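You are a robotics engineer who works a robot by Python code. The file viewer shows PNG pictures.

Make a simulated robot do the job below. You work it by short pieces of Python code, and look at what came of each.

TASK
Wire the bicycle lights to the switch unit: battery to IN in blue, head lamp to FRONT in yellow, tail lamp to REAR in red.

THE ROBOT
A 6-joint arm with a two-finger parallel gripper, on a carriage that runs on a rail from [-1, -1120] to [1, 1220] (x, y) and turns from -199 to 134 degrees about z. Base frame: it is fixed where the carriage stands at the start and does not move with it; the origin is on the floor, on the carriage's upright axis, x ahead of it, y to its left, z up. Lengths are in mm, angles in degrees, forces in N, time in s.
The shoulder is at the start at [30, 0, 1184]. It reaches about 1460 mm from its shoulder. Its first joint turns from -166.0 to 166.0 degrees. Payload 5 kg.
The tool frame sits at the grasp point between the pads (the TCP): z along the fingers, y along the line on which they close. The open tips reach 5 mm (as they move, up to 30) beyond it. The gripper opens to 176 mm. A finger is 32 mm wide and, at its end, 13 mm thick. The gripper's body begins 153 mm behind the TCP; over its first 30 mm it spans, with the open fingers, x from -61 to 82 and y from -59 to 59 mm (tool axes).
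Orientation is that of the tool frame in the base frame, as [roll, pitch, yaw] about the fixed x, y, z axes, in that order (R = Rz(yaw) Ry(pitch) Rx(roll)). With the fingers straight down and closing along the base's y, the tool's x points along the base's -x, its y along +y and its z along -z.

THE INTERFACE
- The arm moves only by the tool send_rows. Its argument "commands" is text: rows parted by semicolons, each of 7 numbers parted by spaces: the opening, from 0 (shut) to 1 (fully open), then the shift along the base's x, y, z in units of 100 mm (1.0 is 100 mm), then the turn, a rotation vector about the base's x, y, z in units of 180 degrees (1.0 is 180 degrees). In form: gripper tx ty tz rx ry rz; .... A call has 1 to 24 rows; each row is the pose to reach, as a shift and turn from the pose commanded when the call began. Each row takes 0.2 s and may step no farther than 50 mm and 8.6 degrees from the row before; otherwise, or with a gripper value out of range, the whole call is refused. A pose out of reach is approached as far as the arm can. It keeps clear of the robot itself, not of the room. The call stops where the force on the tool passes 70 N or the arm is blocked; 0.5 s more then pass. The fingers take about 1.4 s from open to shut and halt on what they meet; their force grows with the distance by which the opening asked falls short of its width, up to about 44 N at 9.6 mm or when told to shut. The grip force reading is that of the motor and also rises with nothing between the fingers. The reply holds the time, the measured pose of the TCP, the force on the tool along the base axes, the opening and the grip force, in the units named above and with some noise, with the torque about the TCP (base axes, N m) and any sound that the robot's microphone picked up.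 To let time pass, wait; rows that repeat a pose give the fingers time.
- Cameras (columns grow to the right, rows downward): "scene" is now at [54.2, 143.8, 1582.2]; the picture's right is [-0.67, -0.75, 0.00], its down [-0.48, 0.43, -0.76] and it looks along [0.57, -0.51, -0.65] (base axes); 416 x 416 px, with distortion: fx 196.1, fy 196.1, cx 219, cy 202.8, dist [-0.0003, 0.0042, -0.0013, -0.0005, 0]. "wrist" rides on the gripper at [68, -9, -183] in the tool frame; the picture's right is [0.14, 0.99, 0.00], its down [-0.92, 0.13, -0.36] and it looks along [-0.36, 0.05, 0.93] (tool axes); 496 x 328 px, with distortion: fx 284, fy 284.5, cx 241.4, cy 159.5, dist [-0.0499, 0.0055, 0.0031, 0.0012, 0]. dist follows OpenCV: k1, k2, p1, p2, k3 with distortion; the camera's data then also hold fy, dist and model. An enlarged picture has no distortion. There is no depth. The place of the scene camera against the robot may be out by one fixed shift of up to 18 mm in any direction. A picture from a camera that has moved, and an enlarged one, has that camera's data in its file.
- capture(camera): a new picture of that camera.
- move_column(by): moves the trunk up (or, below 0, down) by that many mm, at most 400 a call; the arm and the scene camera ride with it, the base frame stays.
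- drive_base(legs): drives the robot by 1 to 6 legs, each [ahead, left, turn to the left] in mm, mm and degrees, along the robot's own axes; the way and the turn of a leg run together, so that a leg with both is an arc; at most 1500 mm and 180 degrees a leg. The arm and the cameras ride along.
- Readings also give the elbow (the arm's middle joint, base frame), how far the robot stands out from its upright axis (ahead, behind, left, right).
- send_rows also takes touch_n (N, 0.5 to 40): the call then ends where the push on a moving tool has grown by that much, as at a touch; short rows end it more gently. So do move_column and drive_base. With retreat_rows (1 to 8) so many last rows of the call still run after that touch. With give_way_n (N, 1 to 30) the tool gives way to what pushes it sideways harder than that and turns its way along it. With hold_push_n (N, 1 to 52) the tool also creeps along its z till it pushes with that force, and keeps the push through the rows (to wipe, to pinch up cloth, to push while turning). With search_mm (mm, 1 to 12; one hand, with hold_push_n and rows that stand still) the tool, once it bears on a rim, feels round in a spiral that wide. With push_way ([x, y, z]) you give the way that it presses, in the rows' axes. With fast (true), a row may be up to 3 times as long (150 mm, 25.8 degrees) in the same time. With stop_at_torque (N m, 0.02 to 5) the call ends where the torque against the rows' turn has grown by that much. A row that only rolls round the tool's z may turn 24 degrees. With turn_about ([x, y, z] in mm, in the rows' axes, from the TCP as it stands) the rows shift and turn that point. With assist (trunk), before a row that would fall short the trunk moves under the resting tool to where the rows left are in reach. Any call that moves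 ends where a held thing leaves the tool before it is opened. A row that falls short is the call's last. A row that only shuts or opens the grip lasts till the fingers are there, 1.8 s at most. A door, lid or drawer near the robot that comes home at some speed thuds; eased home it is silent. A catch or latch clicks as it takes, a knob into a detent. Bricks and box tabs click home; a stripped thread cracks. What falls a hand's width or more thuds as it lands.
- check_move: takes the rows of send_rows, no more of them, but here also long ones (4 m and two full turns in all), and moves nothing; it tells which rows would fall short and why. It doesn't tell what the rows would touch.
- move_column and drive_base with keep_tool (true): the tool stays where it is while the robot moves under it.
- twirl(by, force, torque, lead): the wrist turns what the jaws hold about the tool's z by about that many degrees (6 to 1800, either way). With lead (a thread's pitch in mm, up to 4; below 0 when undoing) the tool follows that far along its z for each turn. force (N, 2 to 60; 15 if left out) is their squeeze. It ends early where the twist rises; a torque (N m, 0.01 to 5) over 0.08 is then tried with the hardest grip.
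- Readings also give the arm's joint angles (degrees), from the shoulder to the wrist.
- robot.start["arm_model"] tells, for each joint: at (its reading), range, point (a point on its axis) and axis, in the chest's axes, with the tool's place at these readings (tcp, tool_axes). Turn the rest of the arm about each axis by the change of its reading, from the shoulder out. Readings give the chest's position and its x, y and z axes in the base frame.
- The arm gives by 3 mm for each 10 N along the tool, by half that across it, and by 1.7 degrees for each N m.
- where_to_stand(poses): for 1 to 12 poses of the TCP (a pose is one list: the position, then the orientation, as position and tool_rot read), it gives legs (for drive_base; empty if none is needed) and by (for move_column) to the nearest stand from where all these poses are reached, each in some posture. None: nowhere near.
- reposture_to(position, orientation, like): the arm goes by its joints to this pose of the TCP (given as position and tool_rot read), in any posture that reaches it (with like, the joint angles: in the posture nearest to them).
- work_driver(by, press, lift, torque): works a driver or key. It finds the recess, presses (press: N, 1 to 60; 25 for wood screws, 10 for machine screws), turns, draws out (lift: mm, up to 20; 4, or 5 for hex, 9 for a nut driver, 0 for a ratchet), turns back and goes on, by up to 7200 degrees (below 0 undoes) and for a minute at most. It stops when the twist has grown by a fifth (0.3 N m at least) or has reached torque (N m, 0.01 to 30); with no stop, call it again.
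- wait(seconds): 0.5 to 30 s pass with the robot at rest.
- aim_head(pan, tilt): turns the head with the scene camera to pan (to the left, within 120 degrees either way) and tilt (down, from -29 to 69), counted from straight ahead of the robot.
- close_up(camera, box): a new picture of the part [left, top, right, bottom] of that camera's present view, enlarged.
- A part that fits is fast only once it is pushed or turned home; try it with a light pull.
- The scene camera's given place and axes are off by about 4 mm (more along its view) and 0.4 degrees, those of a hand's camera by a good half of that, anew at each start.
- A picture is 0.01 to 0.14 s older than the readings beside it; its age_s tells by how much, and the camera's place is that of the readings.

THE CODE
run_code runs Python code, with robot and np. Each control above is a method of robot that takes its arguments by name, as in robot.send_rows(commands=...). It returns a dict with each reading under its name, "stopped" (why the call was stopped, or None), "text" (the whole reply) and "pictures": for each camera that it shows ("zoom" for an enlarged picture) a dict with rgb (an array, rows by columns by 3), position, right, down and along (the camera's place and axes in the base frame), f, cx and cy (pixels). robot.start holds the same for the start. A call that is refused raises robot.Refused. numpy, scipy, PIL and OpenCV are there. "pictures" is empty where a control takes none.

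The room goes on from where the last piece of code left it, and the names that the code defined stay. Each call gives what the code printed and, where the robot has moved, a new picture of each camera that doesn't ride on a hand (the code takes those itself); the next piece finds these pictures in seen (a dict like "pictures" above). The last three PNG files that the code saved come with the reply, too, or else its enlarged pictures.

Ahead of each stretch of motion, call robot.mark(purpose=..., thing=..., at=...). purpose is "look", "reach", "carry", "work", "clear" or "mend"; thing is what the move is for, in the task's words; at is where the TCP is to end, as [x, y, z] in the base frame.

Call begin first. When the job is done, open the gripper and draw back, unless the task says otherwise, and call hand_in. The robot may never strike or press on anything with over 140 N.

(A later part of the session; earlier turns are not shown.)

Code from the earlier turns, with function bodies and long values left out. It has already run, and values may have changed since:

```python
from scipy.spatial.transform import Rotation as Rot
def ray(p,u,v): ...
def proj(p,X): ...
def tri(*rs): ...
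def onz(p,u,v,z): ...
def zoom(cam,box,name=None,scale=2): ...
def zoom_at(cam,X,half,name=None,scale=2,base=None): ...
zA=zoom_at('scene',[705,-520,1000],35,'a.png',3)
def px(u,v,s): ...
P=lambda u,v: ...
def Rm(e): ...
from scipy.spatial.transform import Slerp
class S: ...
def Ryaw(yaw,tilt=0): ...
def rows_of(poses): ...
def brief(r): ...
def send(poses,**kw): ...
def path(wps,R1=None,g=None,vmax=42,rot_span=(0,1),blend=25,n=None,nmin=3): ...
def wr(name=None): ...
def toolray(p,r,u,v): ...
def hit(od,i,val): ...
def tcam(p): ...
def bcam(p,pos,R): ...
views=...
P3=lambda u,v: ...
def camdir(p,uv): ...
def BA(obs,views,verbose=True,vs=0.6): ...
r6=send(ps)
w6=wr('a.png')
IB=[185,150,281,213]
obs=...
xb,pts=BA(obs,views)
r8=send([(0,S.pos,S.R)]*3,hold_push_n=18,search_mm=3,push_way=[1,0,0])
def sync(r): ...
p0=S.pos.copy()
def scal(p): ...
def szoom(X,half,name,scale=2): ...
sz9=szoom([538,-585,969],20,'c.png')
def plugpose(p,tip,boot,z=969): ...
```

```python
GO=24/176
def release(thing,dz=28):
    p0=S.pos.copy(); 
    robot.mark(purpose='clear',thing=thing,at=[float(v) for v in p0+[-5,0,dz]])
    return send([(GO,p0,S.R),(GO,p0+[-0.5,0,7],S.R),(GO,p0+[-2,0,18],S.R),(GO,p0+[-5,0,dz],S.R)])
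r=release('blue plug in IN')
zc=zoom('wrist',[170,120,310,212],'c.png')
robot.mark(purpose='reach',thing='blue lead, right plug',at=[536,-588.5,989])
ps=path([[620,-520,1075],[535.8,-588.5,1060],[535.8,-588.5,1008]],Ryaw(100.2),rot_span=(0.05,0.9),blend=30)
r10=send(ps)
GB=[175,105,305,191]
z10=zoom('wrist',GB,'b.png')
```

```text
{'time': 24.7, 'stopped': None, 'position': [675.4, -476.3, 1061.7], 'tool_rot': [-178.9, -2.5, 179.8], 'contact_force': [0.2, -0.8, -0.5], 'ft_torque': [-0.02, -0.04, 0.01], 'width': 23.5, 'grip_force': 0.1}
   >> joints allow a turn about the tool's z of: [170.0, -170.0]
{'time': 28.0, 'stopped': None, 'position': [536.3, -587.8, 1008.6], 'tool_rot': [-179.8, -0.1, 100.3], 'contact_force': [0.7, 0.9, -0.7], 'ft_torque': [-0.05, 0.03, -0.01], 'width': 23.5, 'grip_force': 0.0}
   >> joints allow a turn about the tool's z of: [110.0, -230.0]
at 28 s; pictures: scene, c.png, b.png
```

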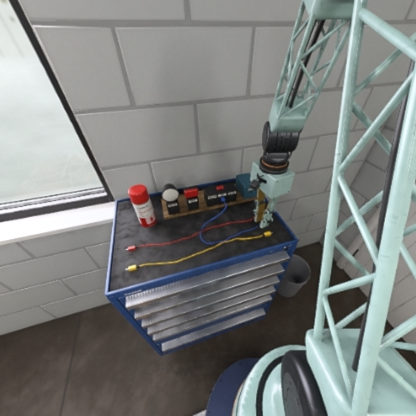

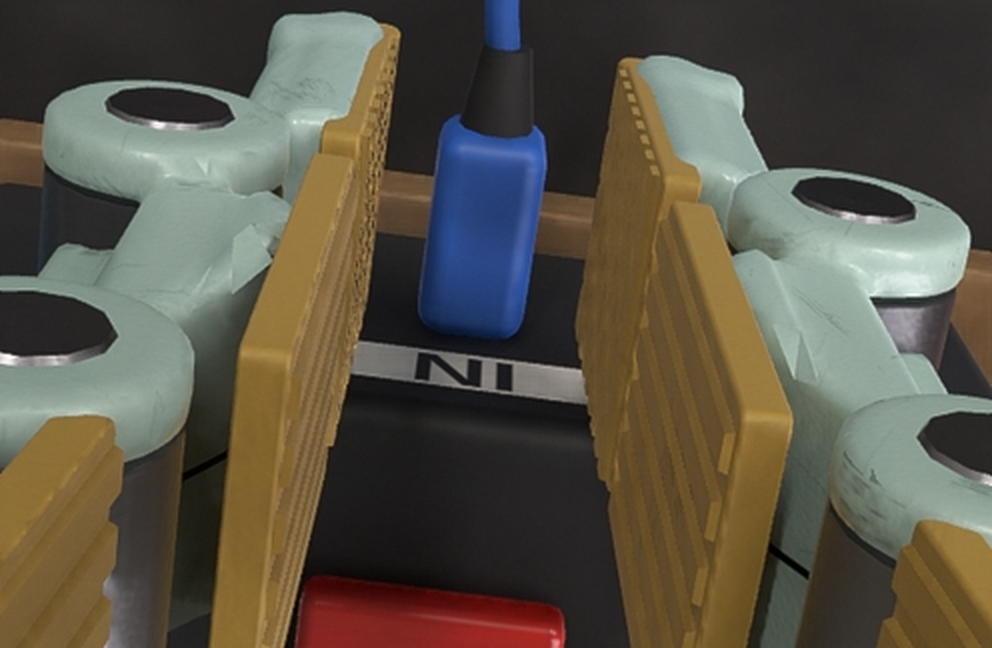

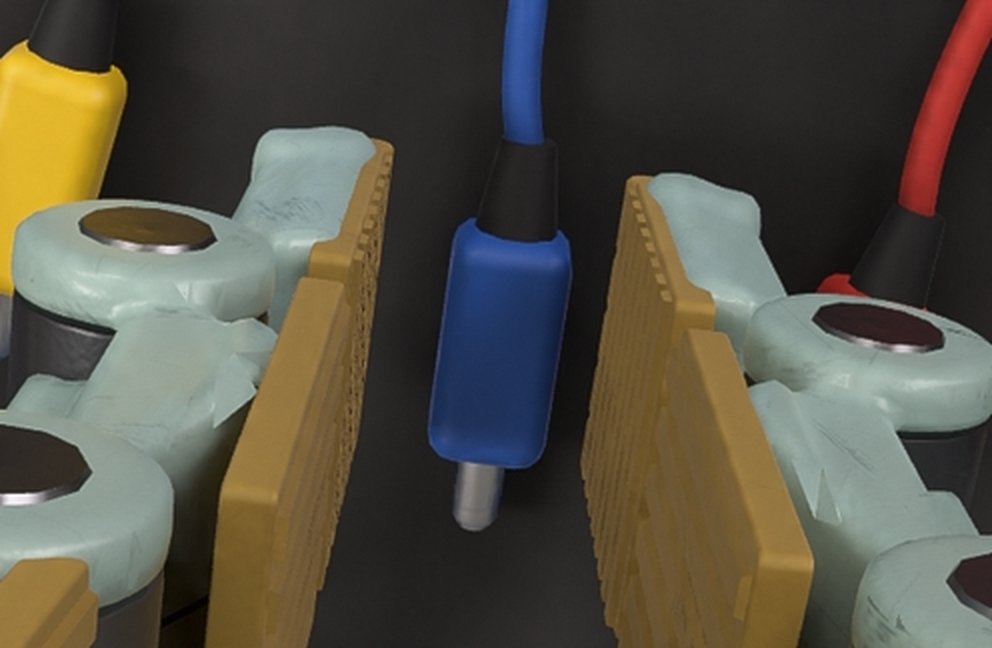

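```python
def grasp_target(z,r,tip,boot,zax=969.3):
    zt=r['position'][2]-zax
    t=onz(tcam(z),*P(*tip),zt); b=onz(tcam(z),*P(*boot),zt); d=(t-b)/np.linalg.norm(t-b)
    g=(t+b)/2-d*7.5+np.array([0,0.35,0]); g[2]=0
    db=S.R@d; yaw=np.degrees(np.arctan2(-db[1],-db[0])); G=S.pos+S.R@g
    print('len %.1f'%np.linalg.norm(t-b),'off',g,'->',G,yaw); return G,yaw
G,yaw=grasp_target(z10,r10,(473,529),(524,142))
def descend(G,yaw,zend=989.3):
    R1=Ryaw(yaw); Rh=Slerp([0,1],Rot.from_matrix([S.R,R1]))(0.65).as_matrix(); z0=S.pos[2]
    xy=S.pos[:2]+0.7*(G[:2]-S.pos[:2])
    ps=[(S.g,np.r_[xy,z0-3],Rh)]+[(S.g,np.r_[G[:2],z],R1) for z in np.linspace(z0-7.5,zend+2,3)]+[(S.g,np.r_[G[:2],zend],R1)]
    return send(ps,touch_n=4)
r11=descend(G,yaw)
z11=zoom('wrist',GB,'a.png')
if r11['stopped'] is None:
    r12=send([(0,S.pos,S.R)])
    z12=zoom('wrist',GB,'b.png')
```

```text
len 45.6 off [-1.83  1.88  0.  ] -> [ 537.98 -589.97 1008.  ] 100.90339774777475
{'time': 29.5, 'stopped': None, 'position': [536.4, -589.6, 989.2], 'tool_rot': [-179.9, -0.1, 100.8], 'contact_force': [0.0, -0.8, -0.8], 'ft_torque': [0.03, -0.03, 0.03], 'width': 23.5, 'grip_force': 0.0}
   >> joints allow a turn about the tool's z of: [110.0, -230.0]
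{'time': 30.2, 'stopped': None, 'position': [536.5, -589.2, 989.2], 'tool_rot': [-179.9, -0.1, 100.8], 'contact_force': [0.1, -0.2, 0.5], 'ft_torque': [-0.02, -0.02, -0.01], 'width': 12.9, 'grip_force': 44.1}
   >> mean force: [-0.26, 0.06, -0.01]
   >> joints allow a turn about the tool's z of: [110.0, -230.0]
at 30 s; pictures: scene, a.png, b.png
```

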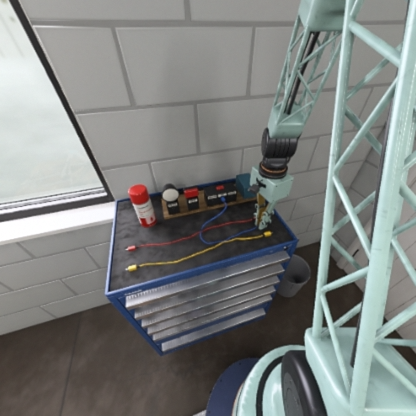

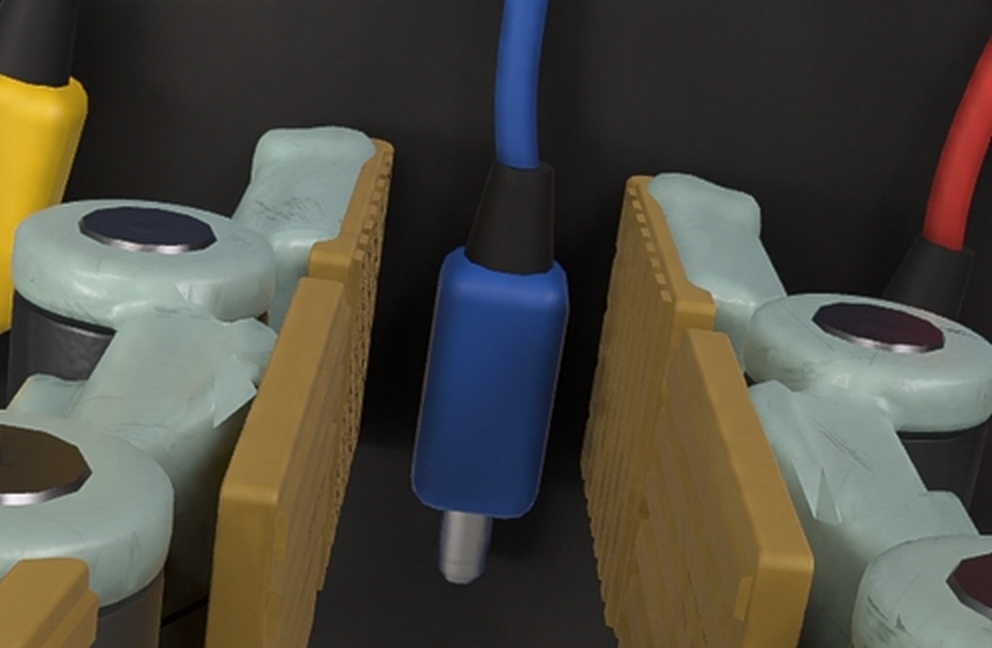

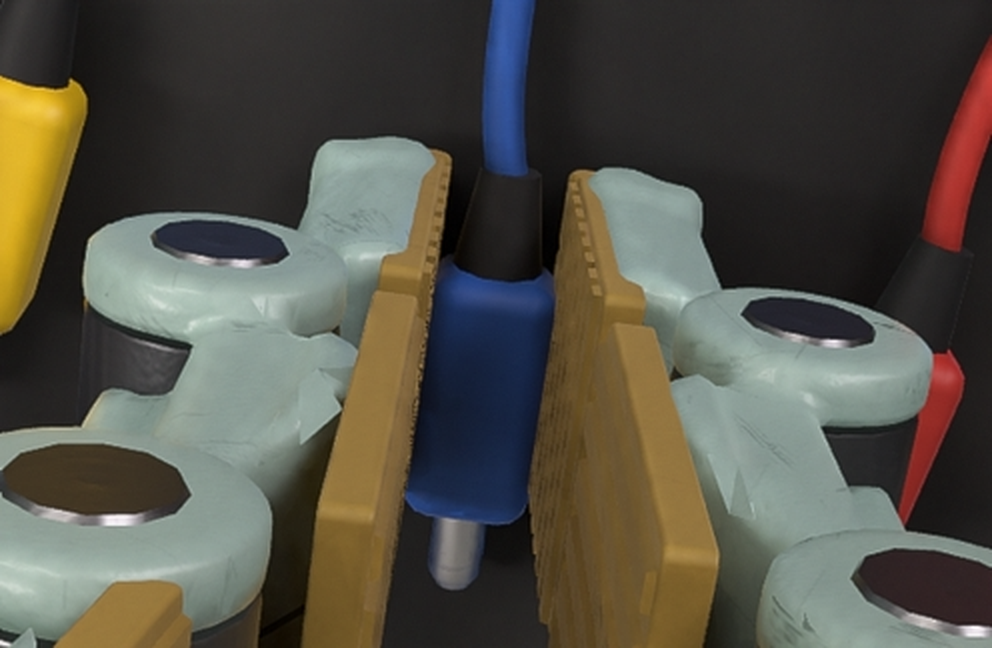

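```python
robot.mark(purpose='carry',thing='blue plug to battery',at=[680,-616,1032])
ps=path([[540,-588,1035],[600,-555,1045],[644,-565,1036],[648,-615,1032.5],[657,-615.5,1032.4]],Ryaw(179.7),vmax=32,rot_span=(0.1,0.85),blend=22)
print(len(ps))
r13=send(ps)
w13=wr('a.png')
z13=zoom('wrist',IB,'b.png')
sz13=szoom([600,-520,975],45,'c.png')
```

```text
16
{'time': 33.8, 'stopped': None, 'position': [656.5, -616.2, 1032.4], 'tool_rot': [-179.8, 0.0, 179.7], 'contact_force': [0.9, 0.2, -0.8], 'ft_torque': [-0.03, 0.02, 0.02], 'width': 13.2, 'grip_force': 43.9}
   >> joints allow a turn about the tool's z of: [190.0, -150.0]
at 34 s; pictures: scene, a.png, b.png, c.png
```

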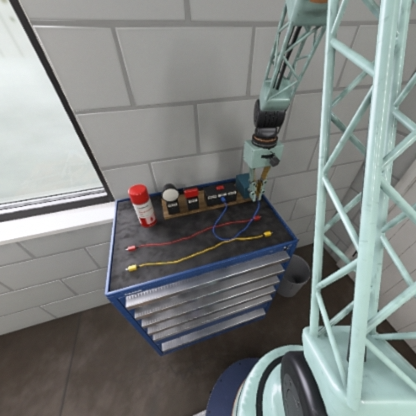

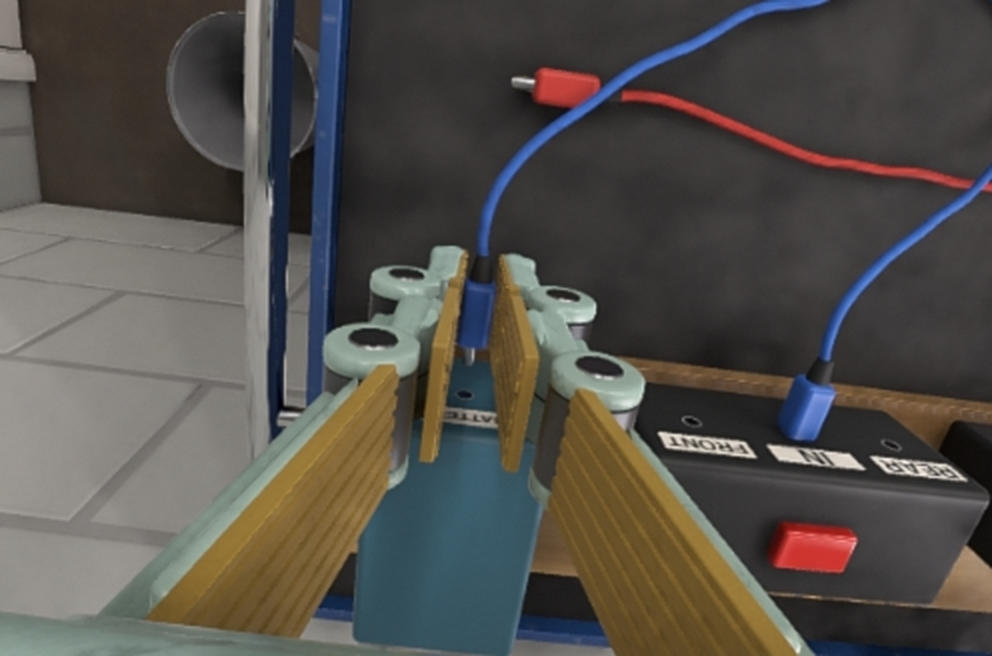

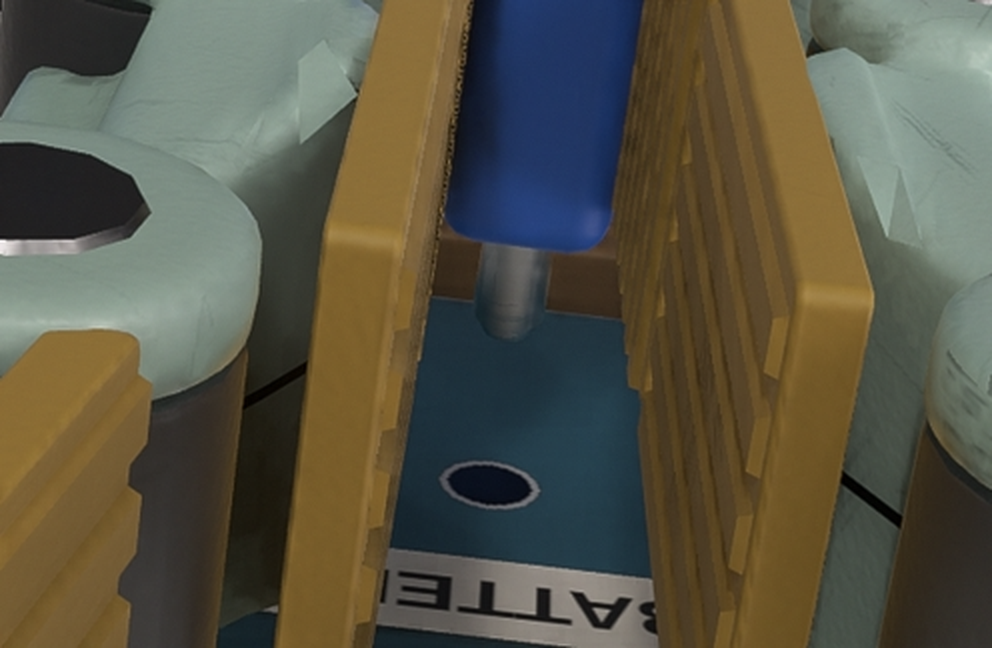

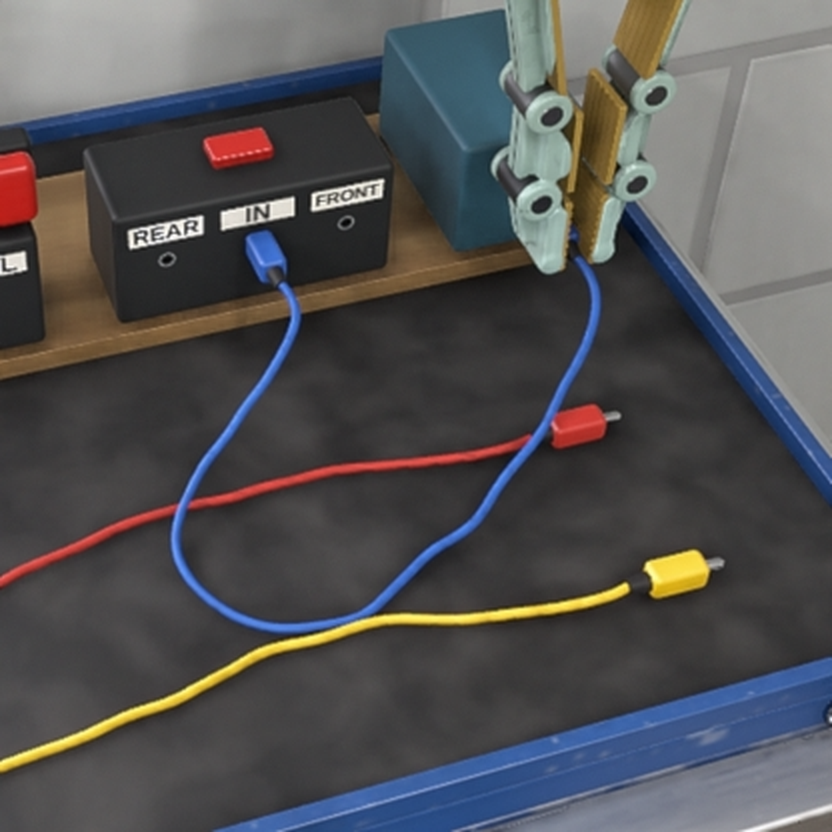

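```python
def offs(z,sock,tip,zt=20):
    a=onz(tcam(z),*P(*sock),zt); b=onz(tcam(z),*P(*tip),zt); print('socket',a,'tip',b,'diff',a-b); return a-b
d=offs(z13,(490,485),(505,336))
z13a=zoom('wrist',[330,180,470,272],'a.png')
print(w13['position'])
```

```text
socket [-43.31   0.    20.  ] tip [-30.25  -0.49  20.  ] diff [-13.06   0.49   0.  ]
[ 587.5 -623.2 1216.1]
at 34 s; pictures: a.png
```

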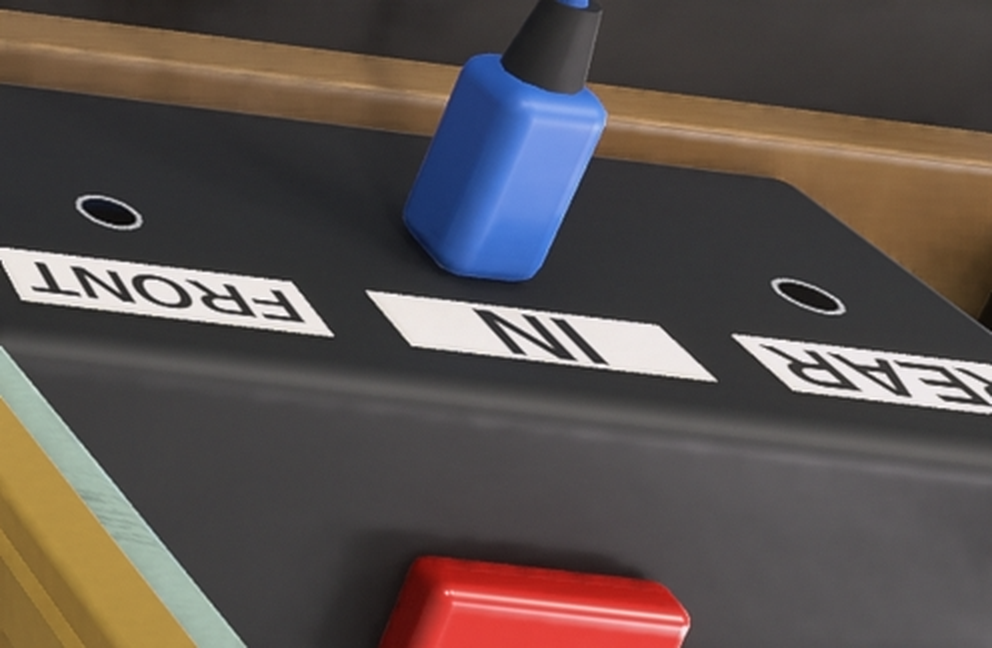

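```python
robot.mark(purpose='work',thing='blue plug into battery',at=[680,-616,1032])
p0=S.pos.copy()
ps=[(0,p0+np.array([dx,0.4*min(1,dx/8),0]),S.R) for dx in (4,8,11,13,15,17,19,20.5,22,23.5,24.5,25.5)]
r14=send(ps,touch_n=15)
z14=zoom('wrist',IB,'b.png')
```

```text
{'time': 36.6, 'stopped': None, 'position': [679.0, -615.0, 1032.4], 'tool_rot': [-179.7, -0.2, 179.6], 'contact_force': [-8.5, -2.5, 2.8], 'ft_torque': [-0.1, 0.1, -0.06], 'width': 13.0, 'grip_force': 43.5}
   >> joints allow a turn about the tool's z of: [180.0, -150.0]
   >> heard: snap
at 37 s; pictures: scene, b.png
```

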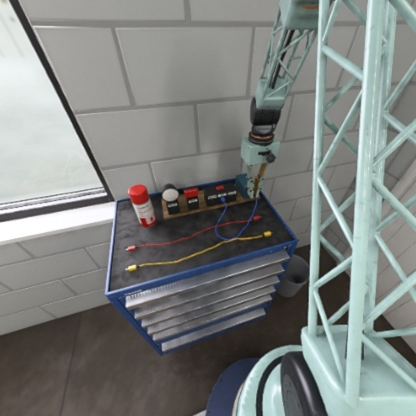

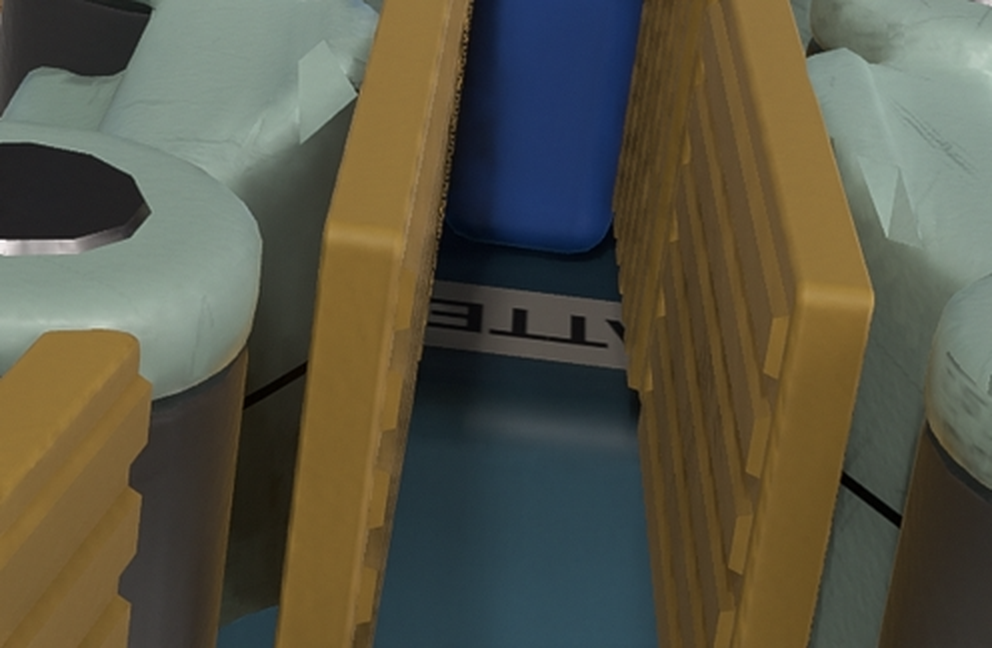

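```python
def pull(d):
    p0=S.pos.copy()
    return send([(0,p0+[dx,0,0],S.R) for dx in (-d/2,-d,-d,-d)])
r15=pull(2.5)
z15=zoom('wrist',IB,'a.png')
szR=szoom([530,-585,969],20,'b.png')
szL=szoom([535,-100,969],26,'c.png')
```

```text
{'time': 37.4, 'stopped': None, 'position': [678.9, -615.0, 1032.3], 'tool_rot': [-179.7, 0.2, 179.5], 'contact_force': [-1.6, -3.1, 1.7], 'ft_torque': [-0.05, -0.02, -0.1], 'width': 13.0, 'grip_force': 43.7}
   >> mean force: [-1.84, -2.74, 1.3]
   >> joints allow a turn about the tool's z of: [180.0, -150.0]
at 37 s; pictures: scene, a.png, b.png, c.png
```

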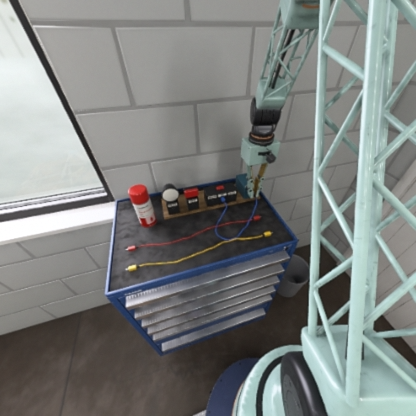

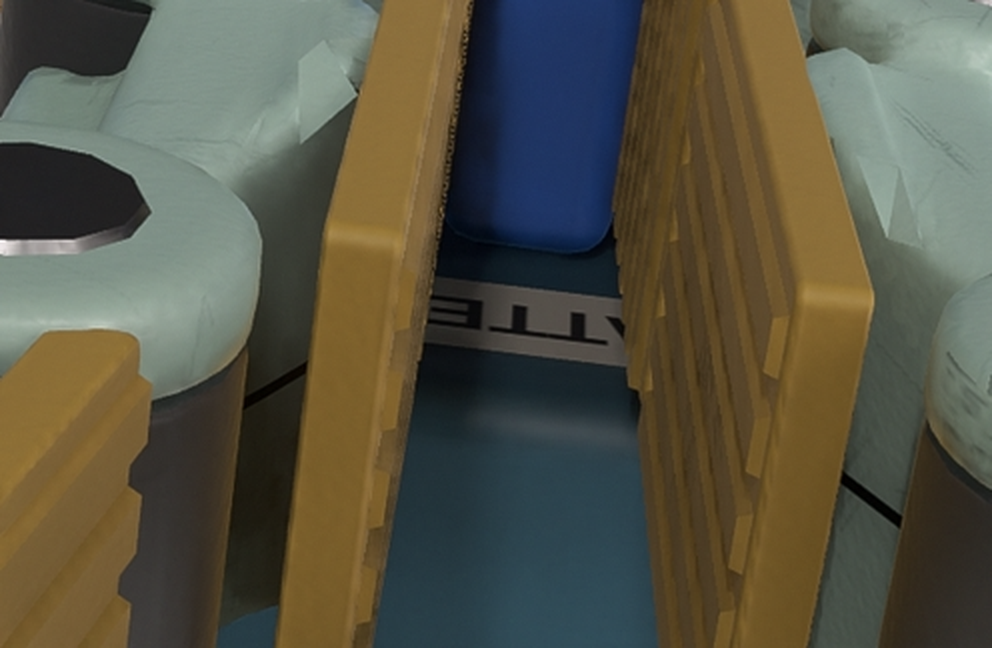

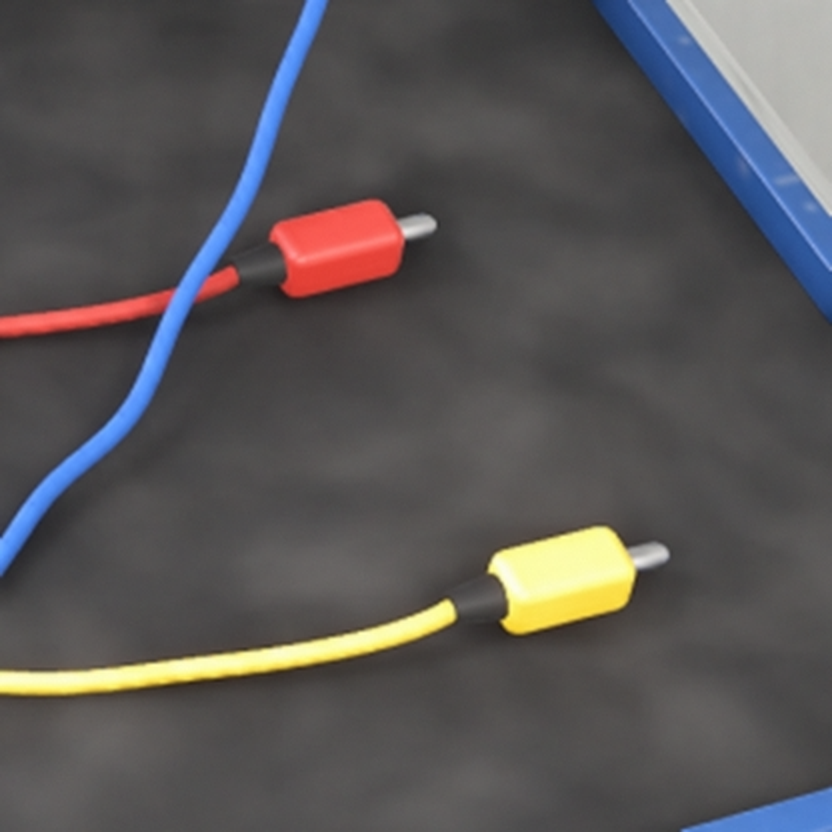

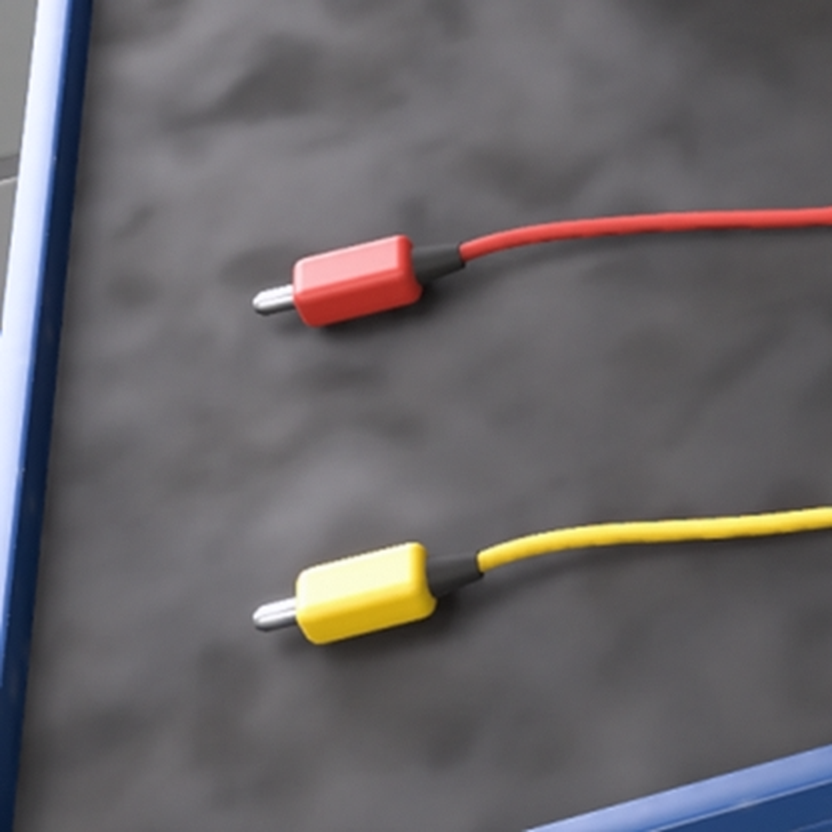

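```python
gY,yY=plugpose(szR,(669,550),(453,610))
r16=pull(1.4)
ok=r16['mean force'][0]>1.0 and r16['position'][0]>677.5
print(ok)
if ok:
    r=release('blue plug in battery')
    zc=zoom('wrist',[170,120,310,212],'c.png')
    robot.mark(purpose='reach',thing='yellow lead, right plug',at=[485,-586,989])
    ps=path([[590,-605,1072],[gY[0]+0.7,gY[1]-1,1058],[gY[0]+0.7,gY[1]-1,1008]],Ryaw(yY+0.4),rot_span=(0.02,0.92),blend=30)
    r17=send(ps)
    z17=zoom('wrist',GB,'b.png')
```

```text
tip [ 485.14 -615.4   969.  ] boot [ 484.76 -569.66  969.  ] len 45.7 grasp [ 484.89 -585.23  969.  ] yaw 90.5
{'time': 38.3, 'stopped': None, 'position': [678.9, -615.1, 1032.2], 'tool_rot': [-179.7, 0.2, 179.6], 'contact_force': [3.7, -2.1, 0.3], 'ft_torque': [-0.03, -0.06, -0.07], 'width': 13.0, 'grip_force': 42.8}
   >> mean force: [3.33, -1.91, -0.04]
   >> joints allow a turn about the tool's z of: [180.0, -150.0]
True
{'time': 40.0, 'stopped': None, 'position': [673.5, -615.8, 1060.2], 'tool_rot': [-179.8, -0.2, 179.6], 'contact_force': [0.6, 0.0, -0.2], 'ft_torque': [0.03, 0.04, -0.01], 'width': 23.5, 'grip_force': 0.1}
   >> joints allow a turn about the tool's z of: [180.0, -150.0]
{'time': 43.4, 'stopped': None, 'position': [485.8, -586.5, 1007.8], 'tool_rot': [-180.0, -0.3, 91.0], 'contact_force': [-0.2, -0.3, 0.1], 'ft_torque': [-0.03, 0.01, 0.01], 'width': 23.5, 'grip_force': 0.1}
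   >> joints allow a turn about the tool's z of: [100.0, -240.0]
at 43 s; pictures: scene, c.png, b.png
```

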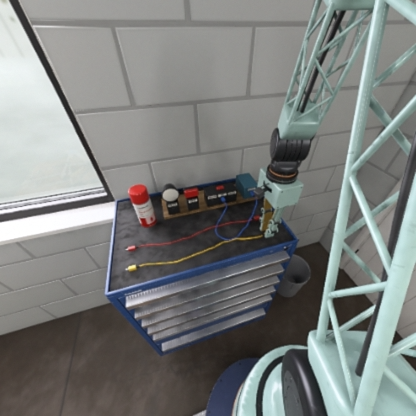

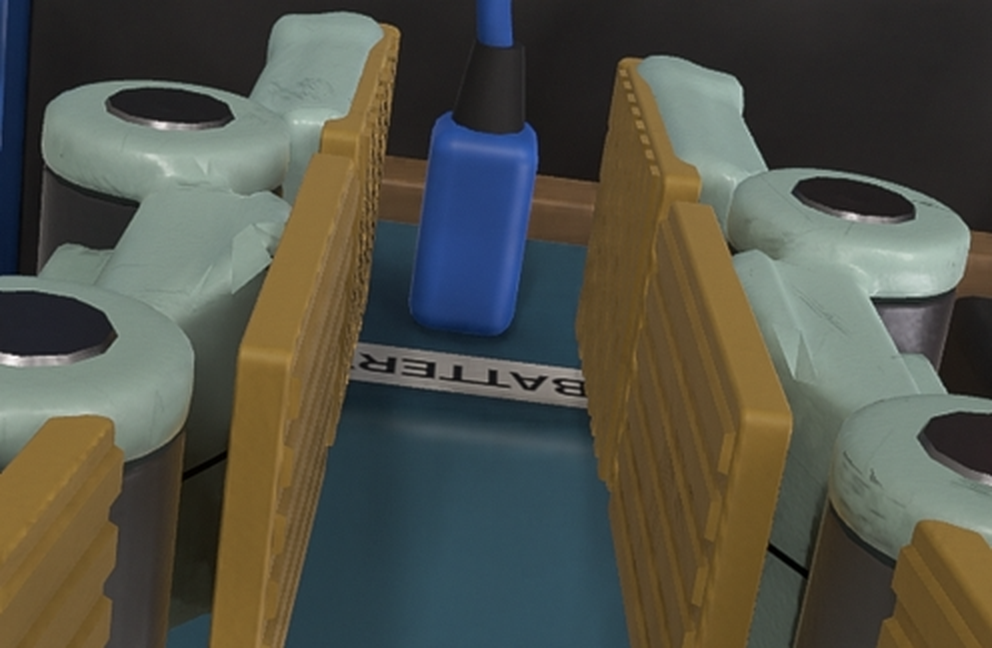

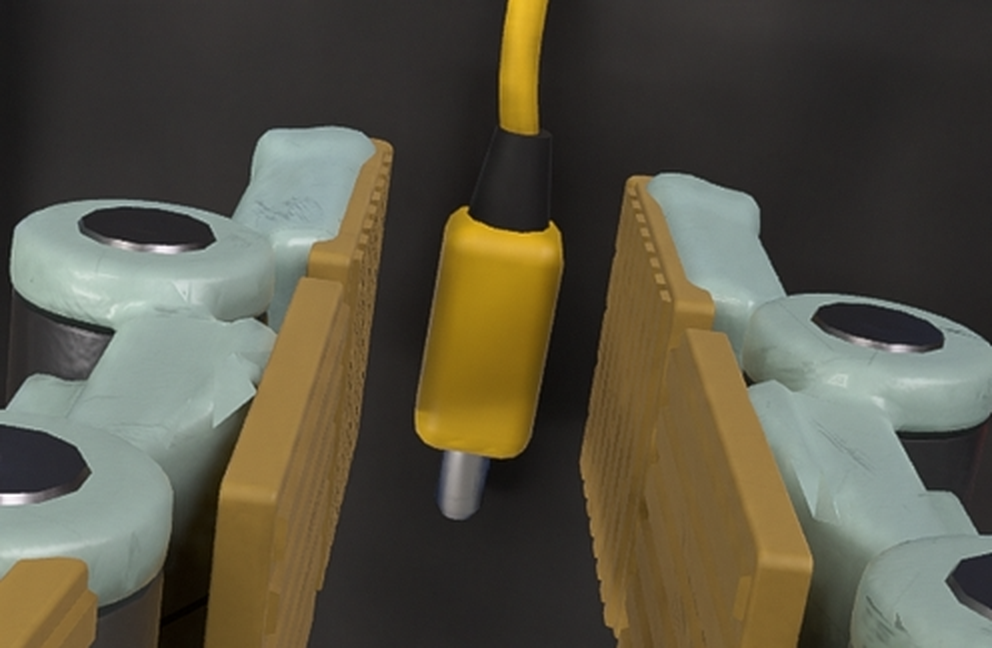

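```python
views['w13']=([656.3,-615.8,1032.5],Rm([-179.8,0,179.7]))
obs+=[('BAT','w13',z13,P(490,485)),('FRONT','w13',z13a,P(109,212)),('REAR','w13',z13a,P(808,296)),('FRONT','s',zA,P3(604,625))]
xb,pts=BA(obs,views,verbose=False)
for n in ('HEAD','TAIL','REAR','IN','FRONT','BAT'): print(n,pts[n])
G,yaw=grasp_target(z17,r17,(456,519),(520,132))
r18=descend(G,yaw)
if r18['stopped'] is None:
    r19=send([(0,S.pos,S.R)])
z19=zoom('wrist',GB,'b.png')
```

```text
HEAD [ 698.47 -261.19 1012.57]
TAIL [ 698.41 -346.04 1012.34]
REAR [ 698.13 -431.18 1012.09]
IN [ 698.11 -476.08 1012.2 ]
FRONT [ 698.1  -520.98 1011.84]
BAT [ 697.82 -616.3  1011.68]
len 45.5 off [-0.56  0.77  0.  ] -> [ 486.36 -586.77 1008.  ] 89.6798575972955
{'time': 44.8, 'stopped': None, 'position': [485.9, -586.4, 989.2], 'tool_rot': [180.0, -0.3, 90.0], 'contact_force': [-0.3, -0.7, 1.4], 'ft_torque': [-0.03, 0.01, 0.0], 'width': 23.5, 'grip_force': 0.1}
   >> joints allow a turn about the tool's z of: [100.0, -240.0]
{'time': 45.6, 'stopped': None, 'position': [485.9, -586.5, 989.2], 'tool_rot': [179.9, -0.2, 89.4], 'contact_force': [0.3, 0.6, -0.1], 'ft_torque': [-0.01, -0.02, 0.0], 'width': 12.9, 'grip_force': 43.9}
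   >> mean force: [0.22, -0.11, 0.28]
   >> joints allow a turn about the tool's z of: [100.0, -240.0]
at 46 s; pictures: scene, b.png
```

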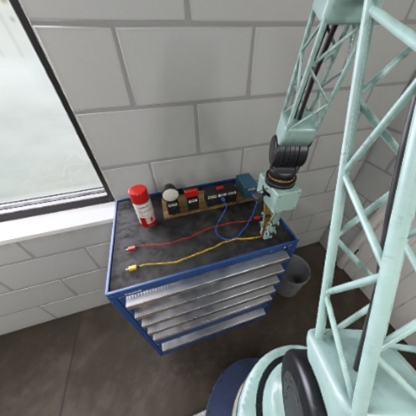

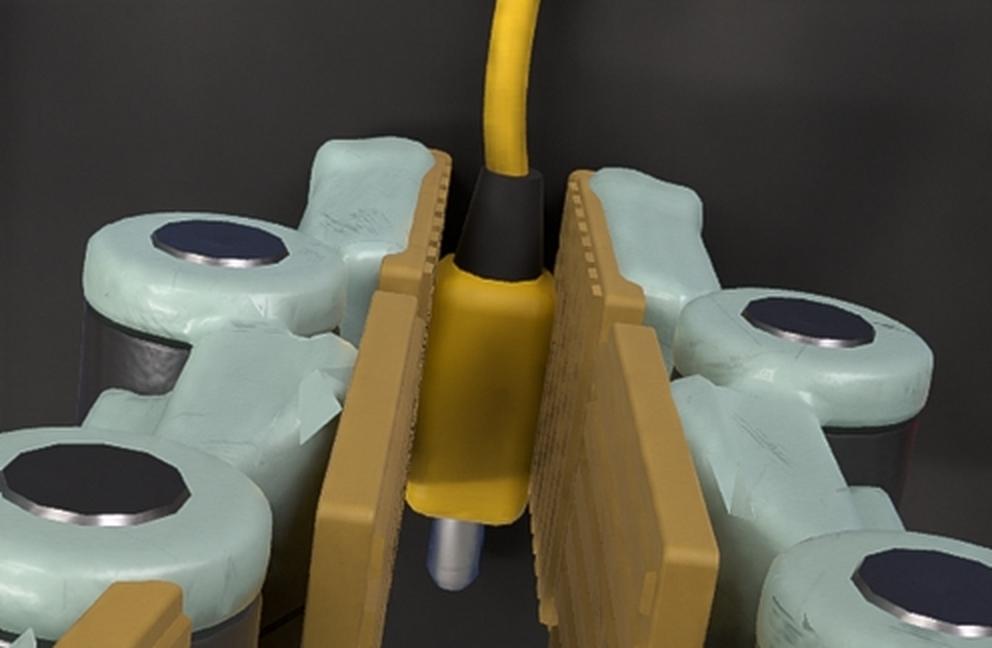

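```python
robot.mark(purpose='carry',thing='yellow plug to FRONT',at=[679,-521,1032])
ps=path([[488,-580,1030],[510,-545,1095],[600,-521,1075],[638,-520.3,1033],[657,-520.3,1032.6]],Ryaw(179.7),vmax=32,rot_span=(0.1,0.88),blend=24)
print(len(ps))
r20=send(ps)
w20=wr('a.png')
z20=zoom('wrist',IB,'b.png')
sz20=szoom([580,-350,975],80,'c.png')
```

```text
17
{'time': 49.6, 'stopped': None, 'position': [658.1, -520.4, 1031.2], 'tool_rot': [180.0, 0.1, 179.9], 'contact_force': [0.5, 0.4, -0.2], 'ft_torque': [0.02, -0.01, -0.01], 'width': 13.4, 'grip_force': 43.8}
   >> joints allow a turn about the tool's z of: [180.0, -160.0]
at 50 s; pictures: scene, a.png, b.png, c.png
```

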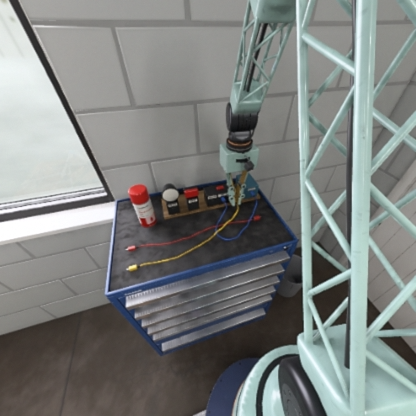

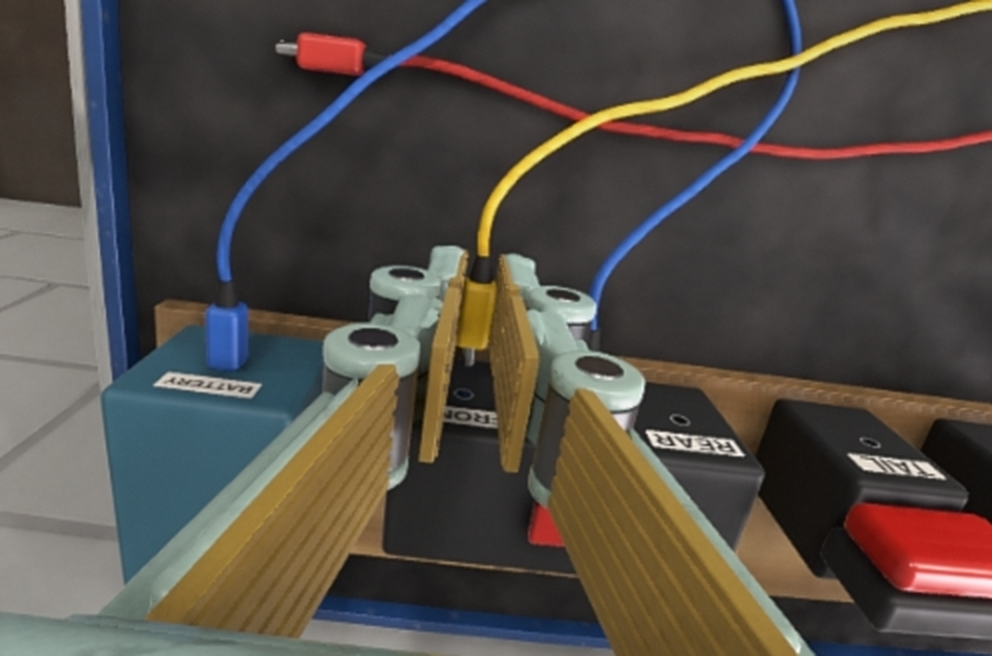

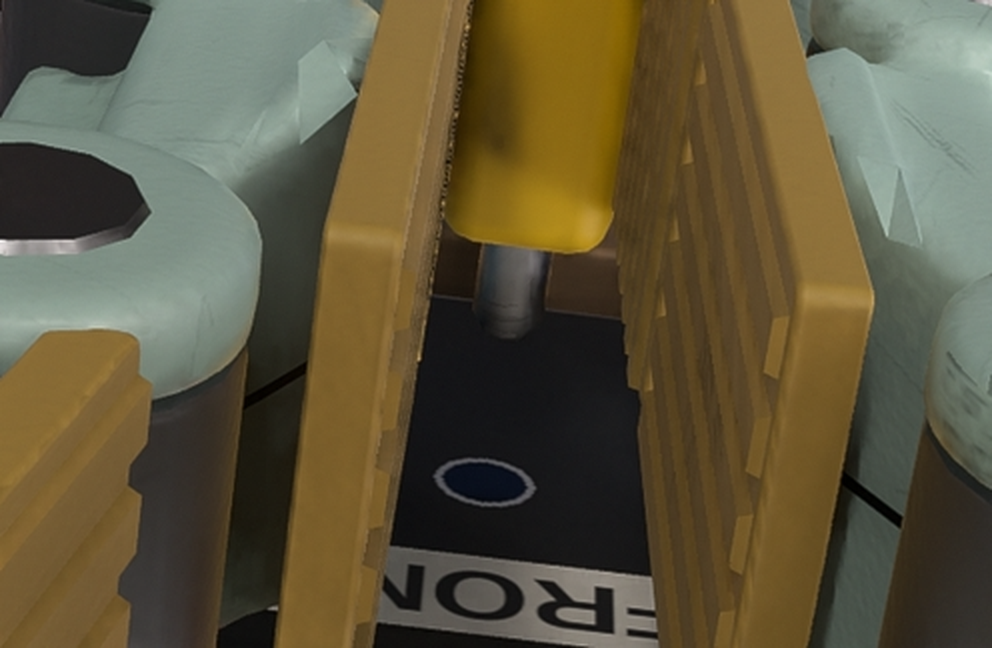

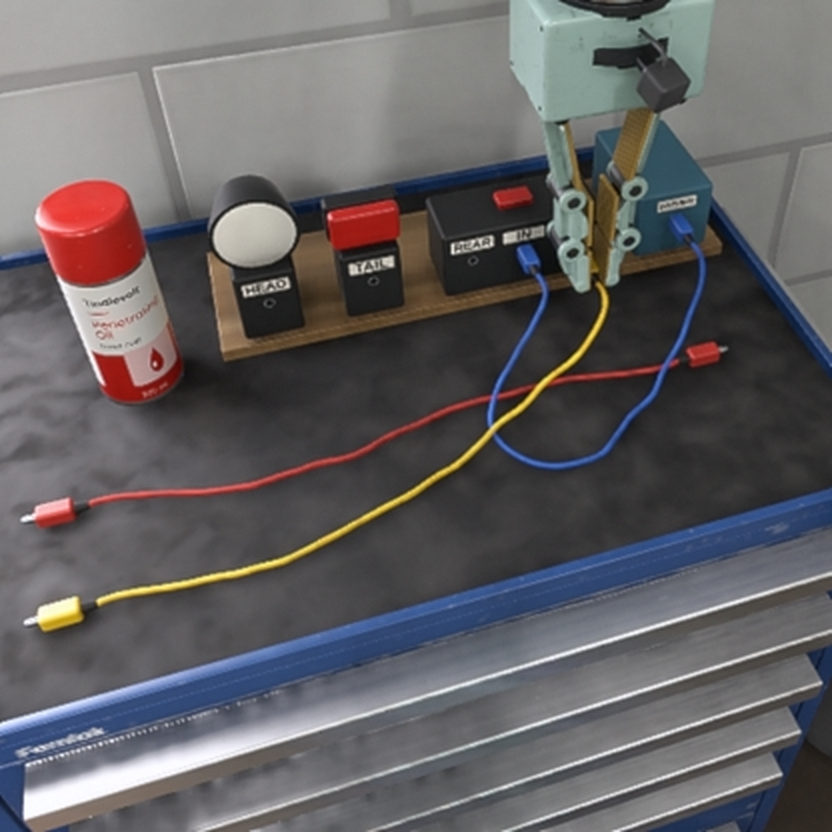

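```python
def zest(r,w): return 0.5*(r['position'][2]+w['position'][2]-183.5)
def insert(d,dz,extra=2.7):
    gap=-d[0]; p0=S.pos.copy(); end=gap+9.5+extra
    xs=[gap*0.3,gap*0.62,gap-2,gap,gap+2,gap+4,gap+6,gap+7.5,gap+9,gap+10.3,end-0.9,end]
    ps=[(0,p0+np.array([dx,(d[1]-0.15)*min(1,dx/(gap*0.62)),dz*min(1,dx/(gap*0.62))]),S.R) for dx in xs]
    r=send(ps,touch_n=15); return r
d=offs(z20,(485,482),(505,336))
print(zest(r20,w20),zest(r13,w13),zest(r6,w6))
dz=float(np.clip(1032.4-zest(r20,w20),-0.7,0.7))
robot.mark(purpose='work',thing='yellow plug into FRONT',at=[680,-521,1032])
r21=insert(d,dz)
z21=zoom('wrist',IB,'b.png')
szL=szoom([535,-110,969],26,'c.png')
```

```text
socket [-43.1   -0.42  20.  ] tip [-30.25  -0.49  20.  ] diff [-12.85   0.07   0.  ]
1031.2 1032.5 1031.85
{'time': 52.3, 'stopped': None, 'position': [677.9, -520.1, 1031.5], 'tool_rot': [-179.8, -0.7, 179.7], 'contact_force': [-9.7, -0.1, -2.4], 'ft_torque': [0.06, 0.27, 0.02], 'width': 12.8, 'grip_force': 43.5}
   >> joints allow a turn about the tool's z of: [180.0, -160.0]
at 52 s; pictures: scene, b.png, c.png
```

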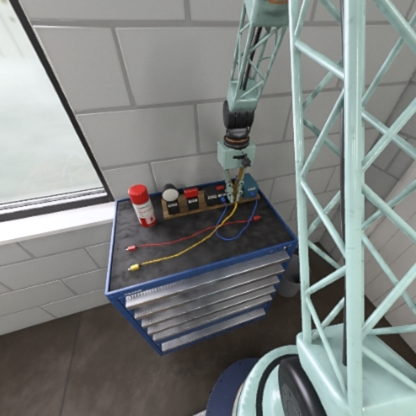

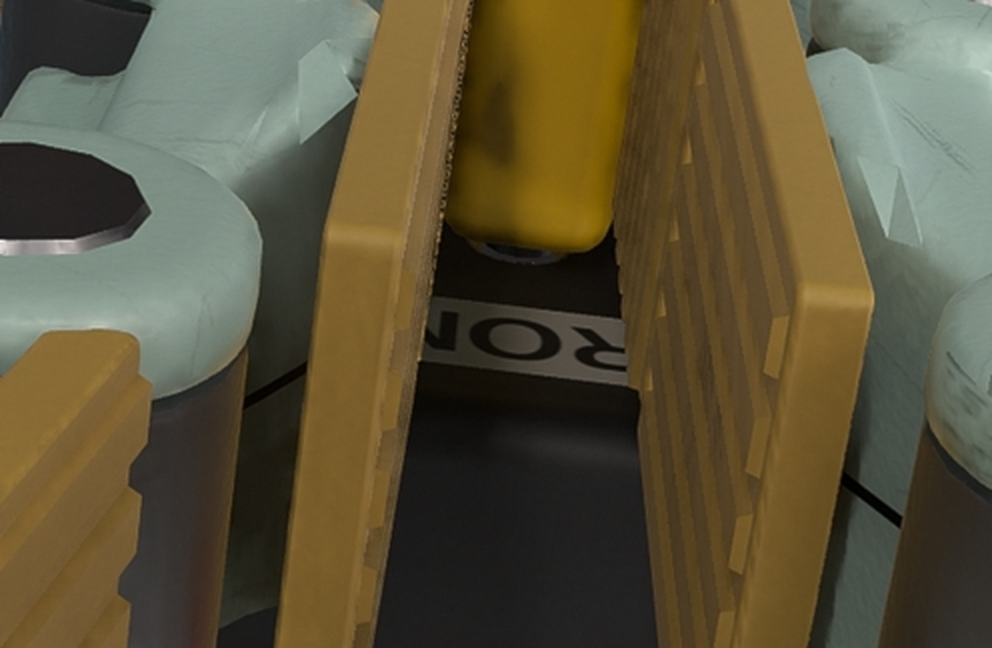

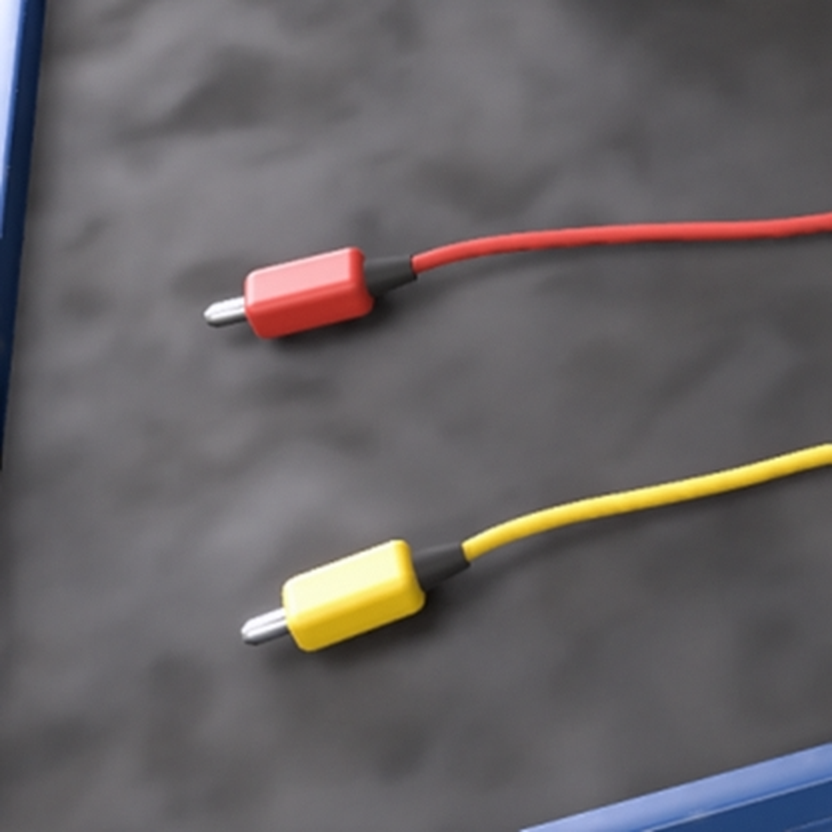

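```python
p0=S.pos.copy()
r22=send([(0,p0+[dx,0,-0.4],S.R) for dx in (1,2,3)],touch_n=12)
z22=zoom('wrist',IB,'b.png')
```

```text
{'time': 53.3, 'stopped': None, 'position': [680.0, -520.8, 1032.6], 'tool_rot': [-179.8, -0.7, 179.8], 'contact_force': [-14.9, -1.1, 0.4], 'ft_torque': [-0.07, 0.32, -0.01], 'width': 12.8, 'grip_force': 43.5}
   >> joints allow a turn about the tool's z of: [180.0, -160.0]
   >> heard: snap
at 53 s; pictures: scene, b.png
```

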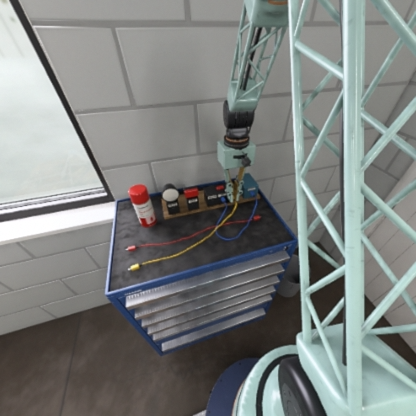

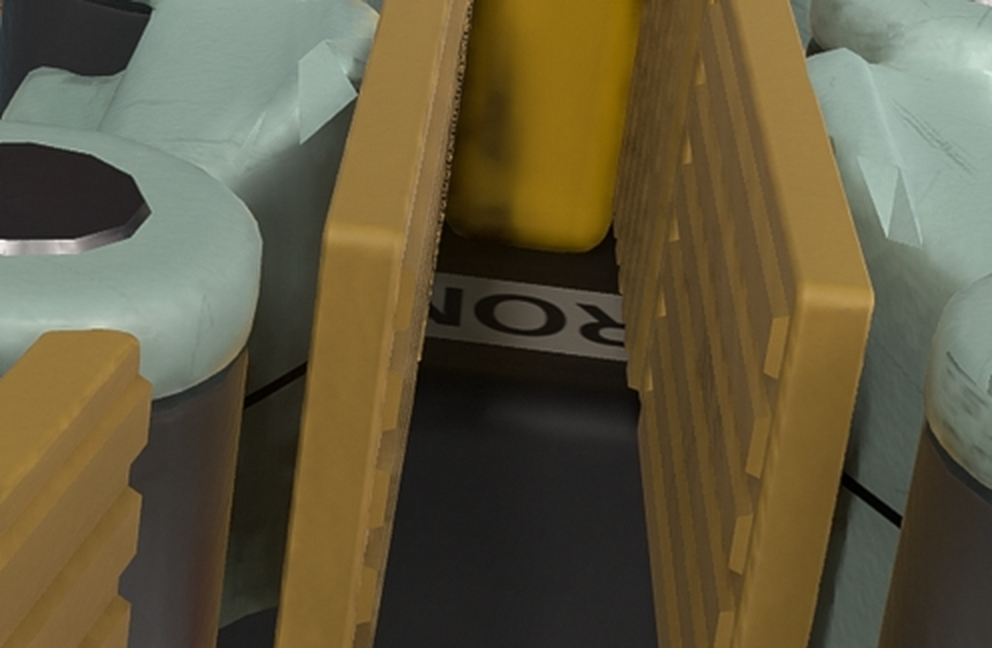

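```python
gY,yY=plugpose(szL,(241,635),(465,553),969.7)
def pull(d,guard=None):
    p0=S.pos.copy(); kw={} if guard is None else {'touch_n':guard}
    r=send([(0,p0+[dx,0,0],S.R) for dx in (-d*0.5,-d*0.8,-d,-d,-d)],**kw)
    return r
r23=pull(5.6,19)
F=r23.get('mean force',r23['contact_force'])
ok=F[0]>1.0 and r23['position'][0]>678.3
print(ok)
def go_left_yellow():
    global r24,z24
    r=release('yellow plug in FRONT')
    zc=zoom('wrist',[170,120,310,212],'c.png')
    robot.mark(purpose='reach',thing='yellow lead, left plug',at=[float(gY[0]),float(gY[1]),989])
    ps=path([[615,-420,1080],[gY[0]-0.8,gY[1],1070],[gY[0]-0.8,gY[1],1007]],Ryaw(yY),rot_span=(0.02,0.92),blend=40,vmax=46)
    r24=send(ps)
    z24=zoom('wrist',GB,'b.png')
if ok: go_left_yellow()
```

```text
tip [490.79 -74.4  969.7 ] boot [ 496.18 -119.49  969.7 ] len 45.4 grasp [ 494.35 -104.19  969.7 ] yaw -83.2
{'time': 54.5, 'stopped': None, 'position': [679.7, -520.8, 1032.4], 'tool_rot': [-179.7, -0.1, 179.7], 'contact_force': [-1.5, 0.3, -1.0], 'ft_torque': [-0.02, 0.0, -0.01], 'width': 12.8, 'grip_force': 43.6}
   >> mean force: [-0.87, -0.59, -0.51]
   >> joints allow a turn about the tool's z of: [180.0, -160.0]
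False
at 55 s; pictures: scene
```

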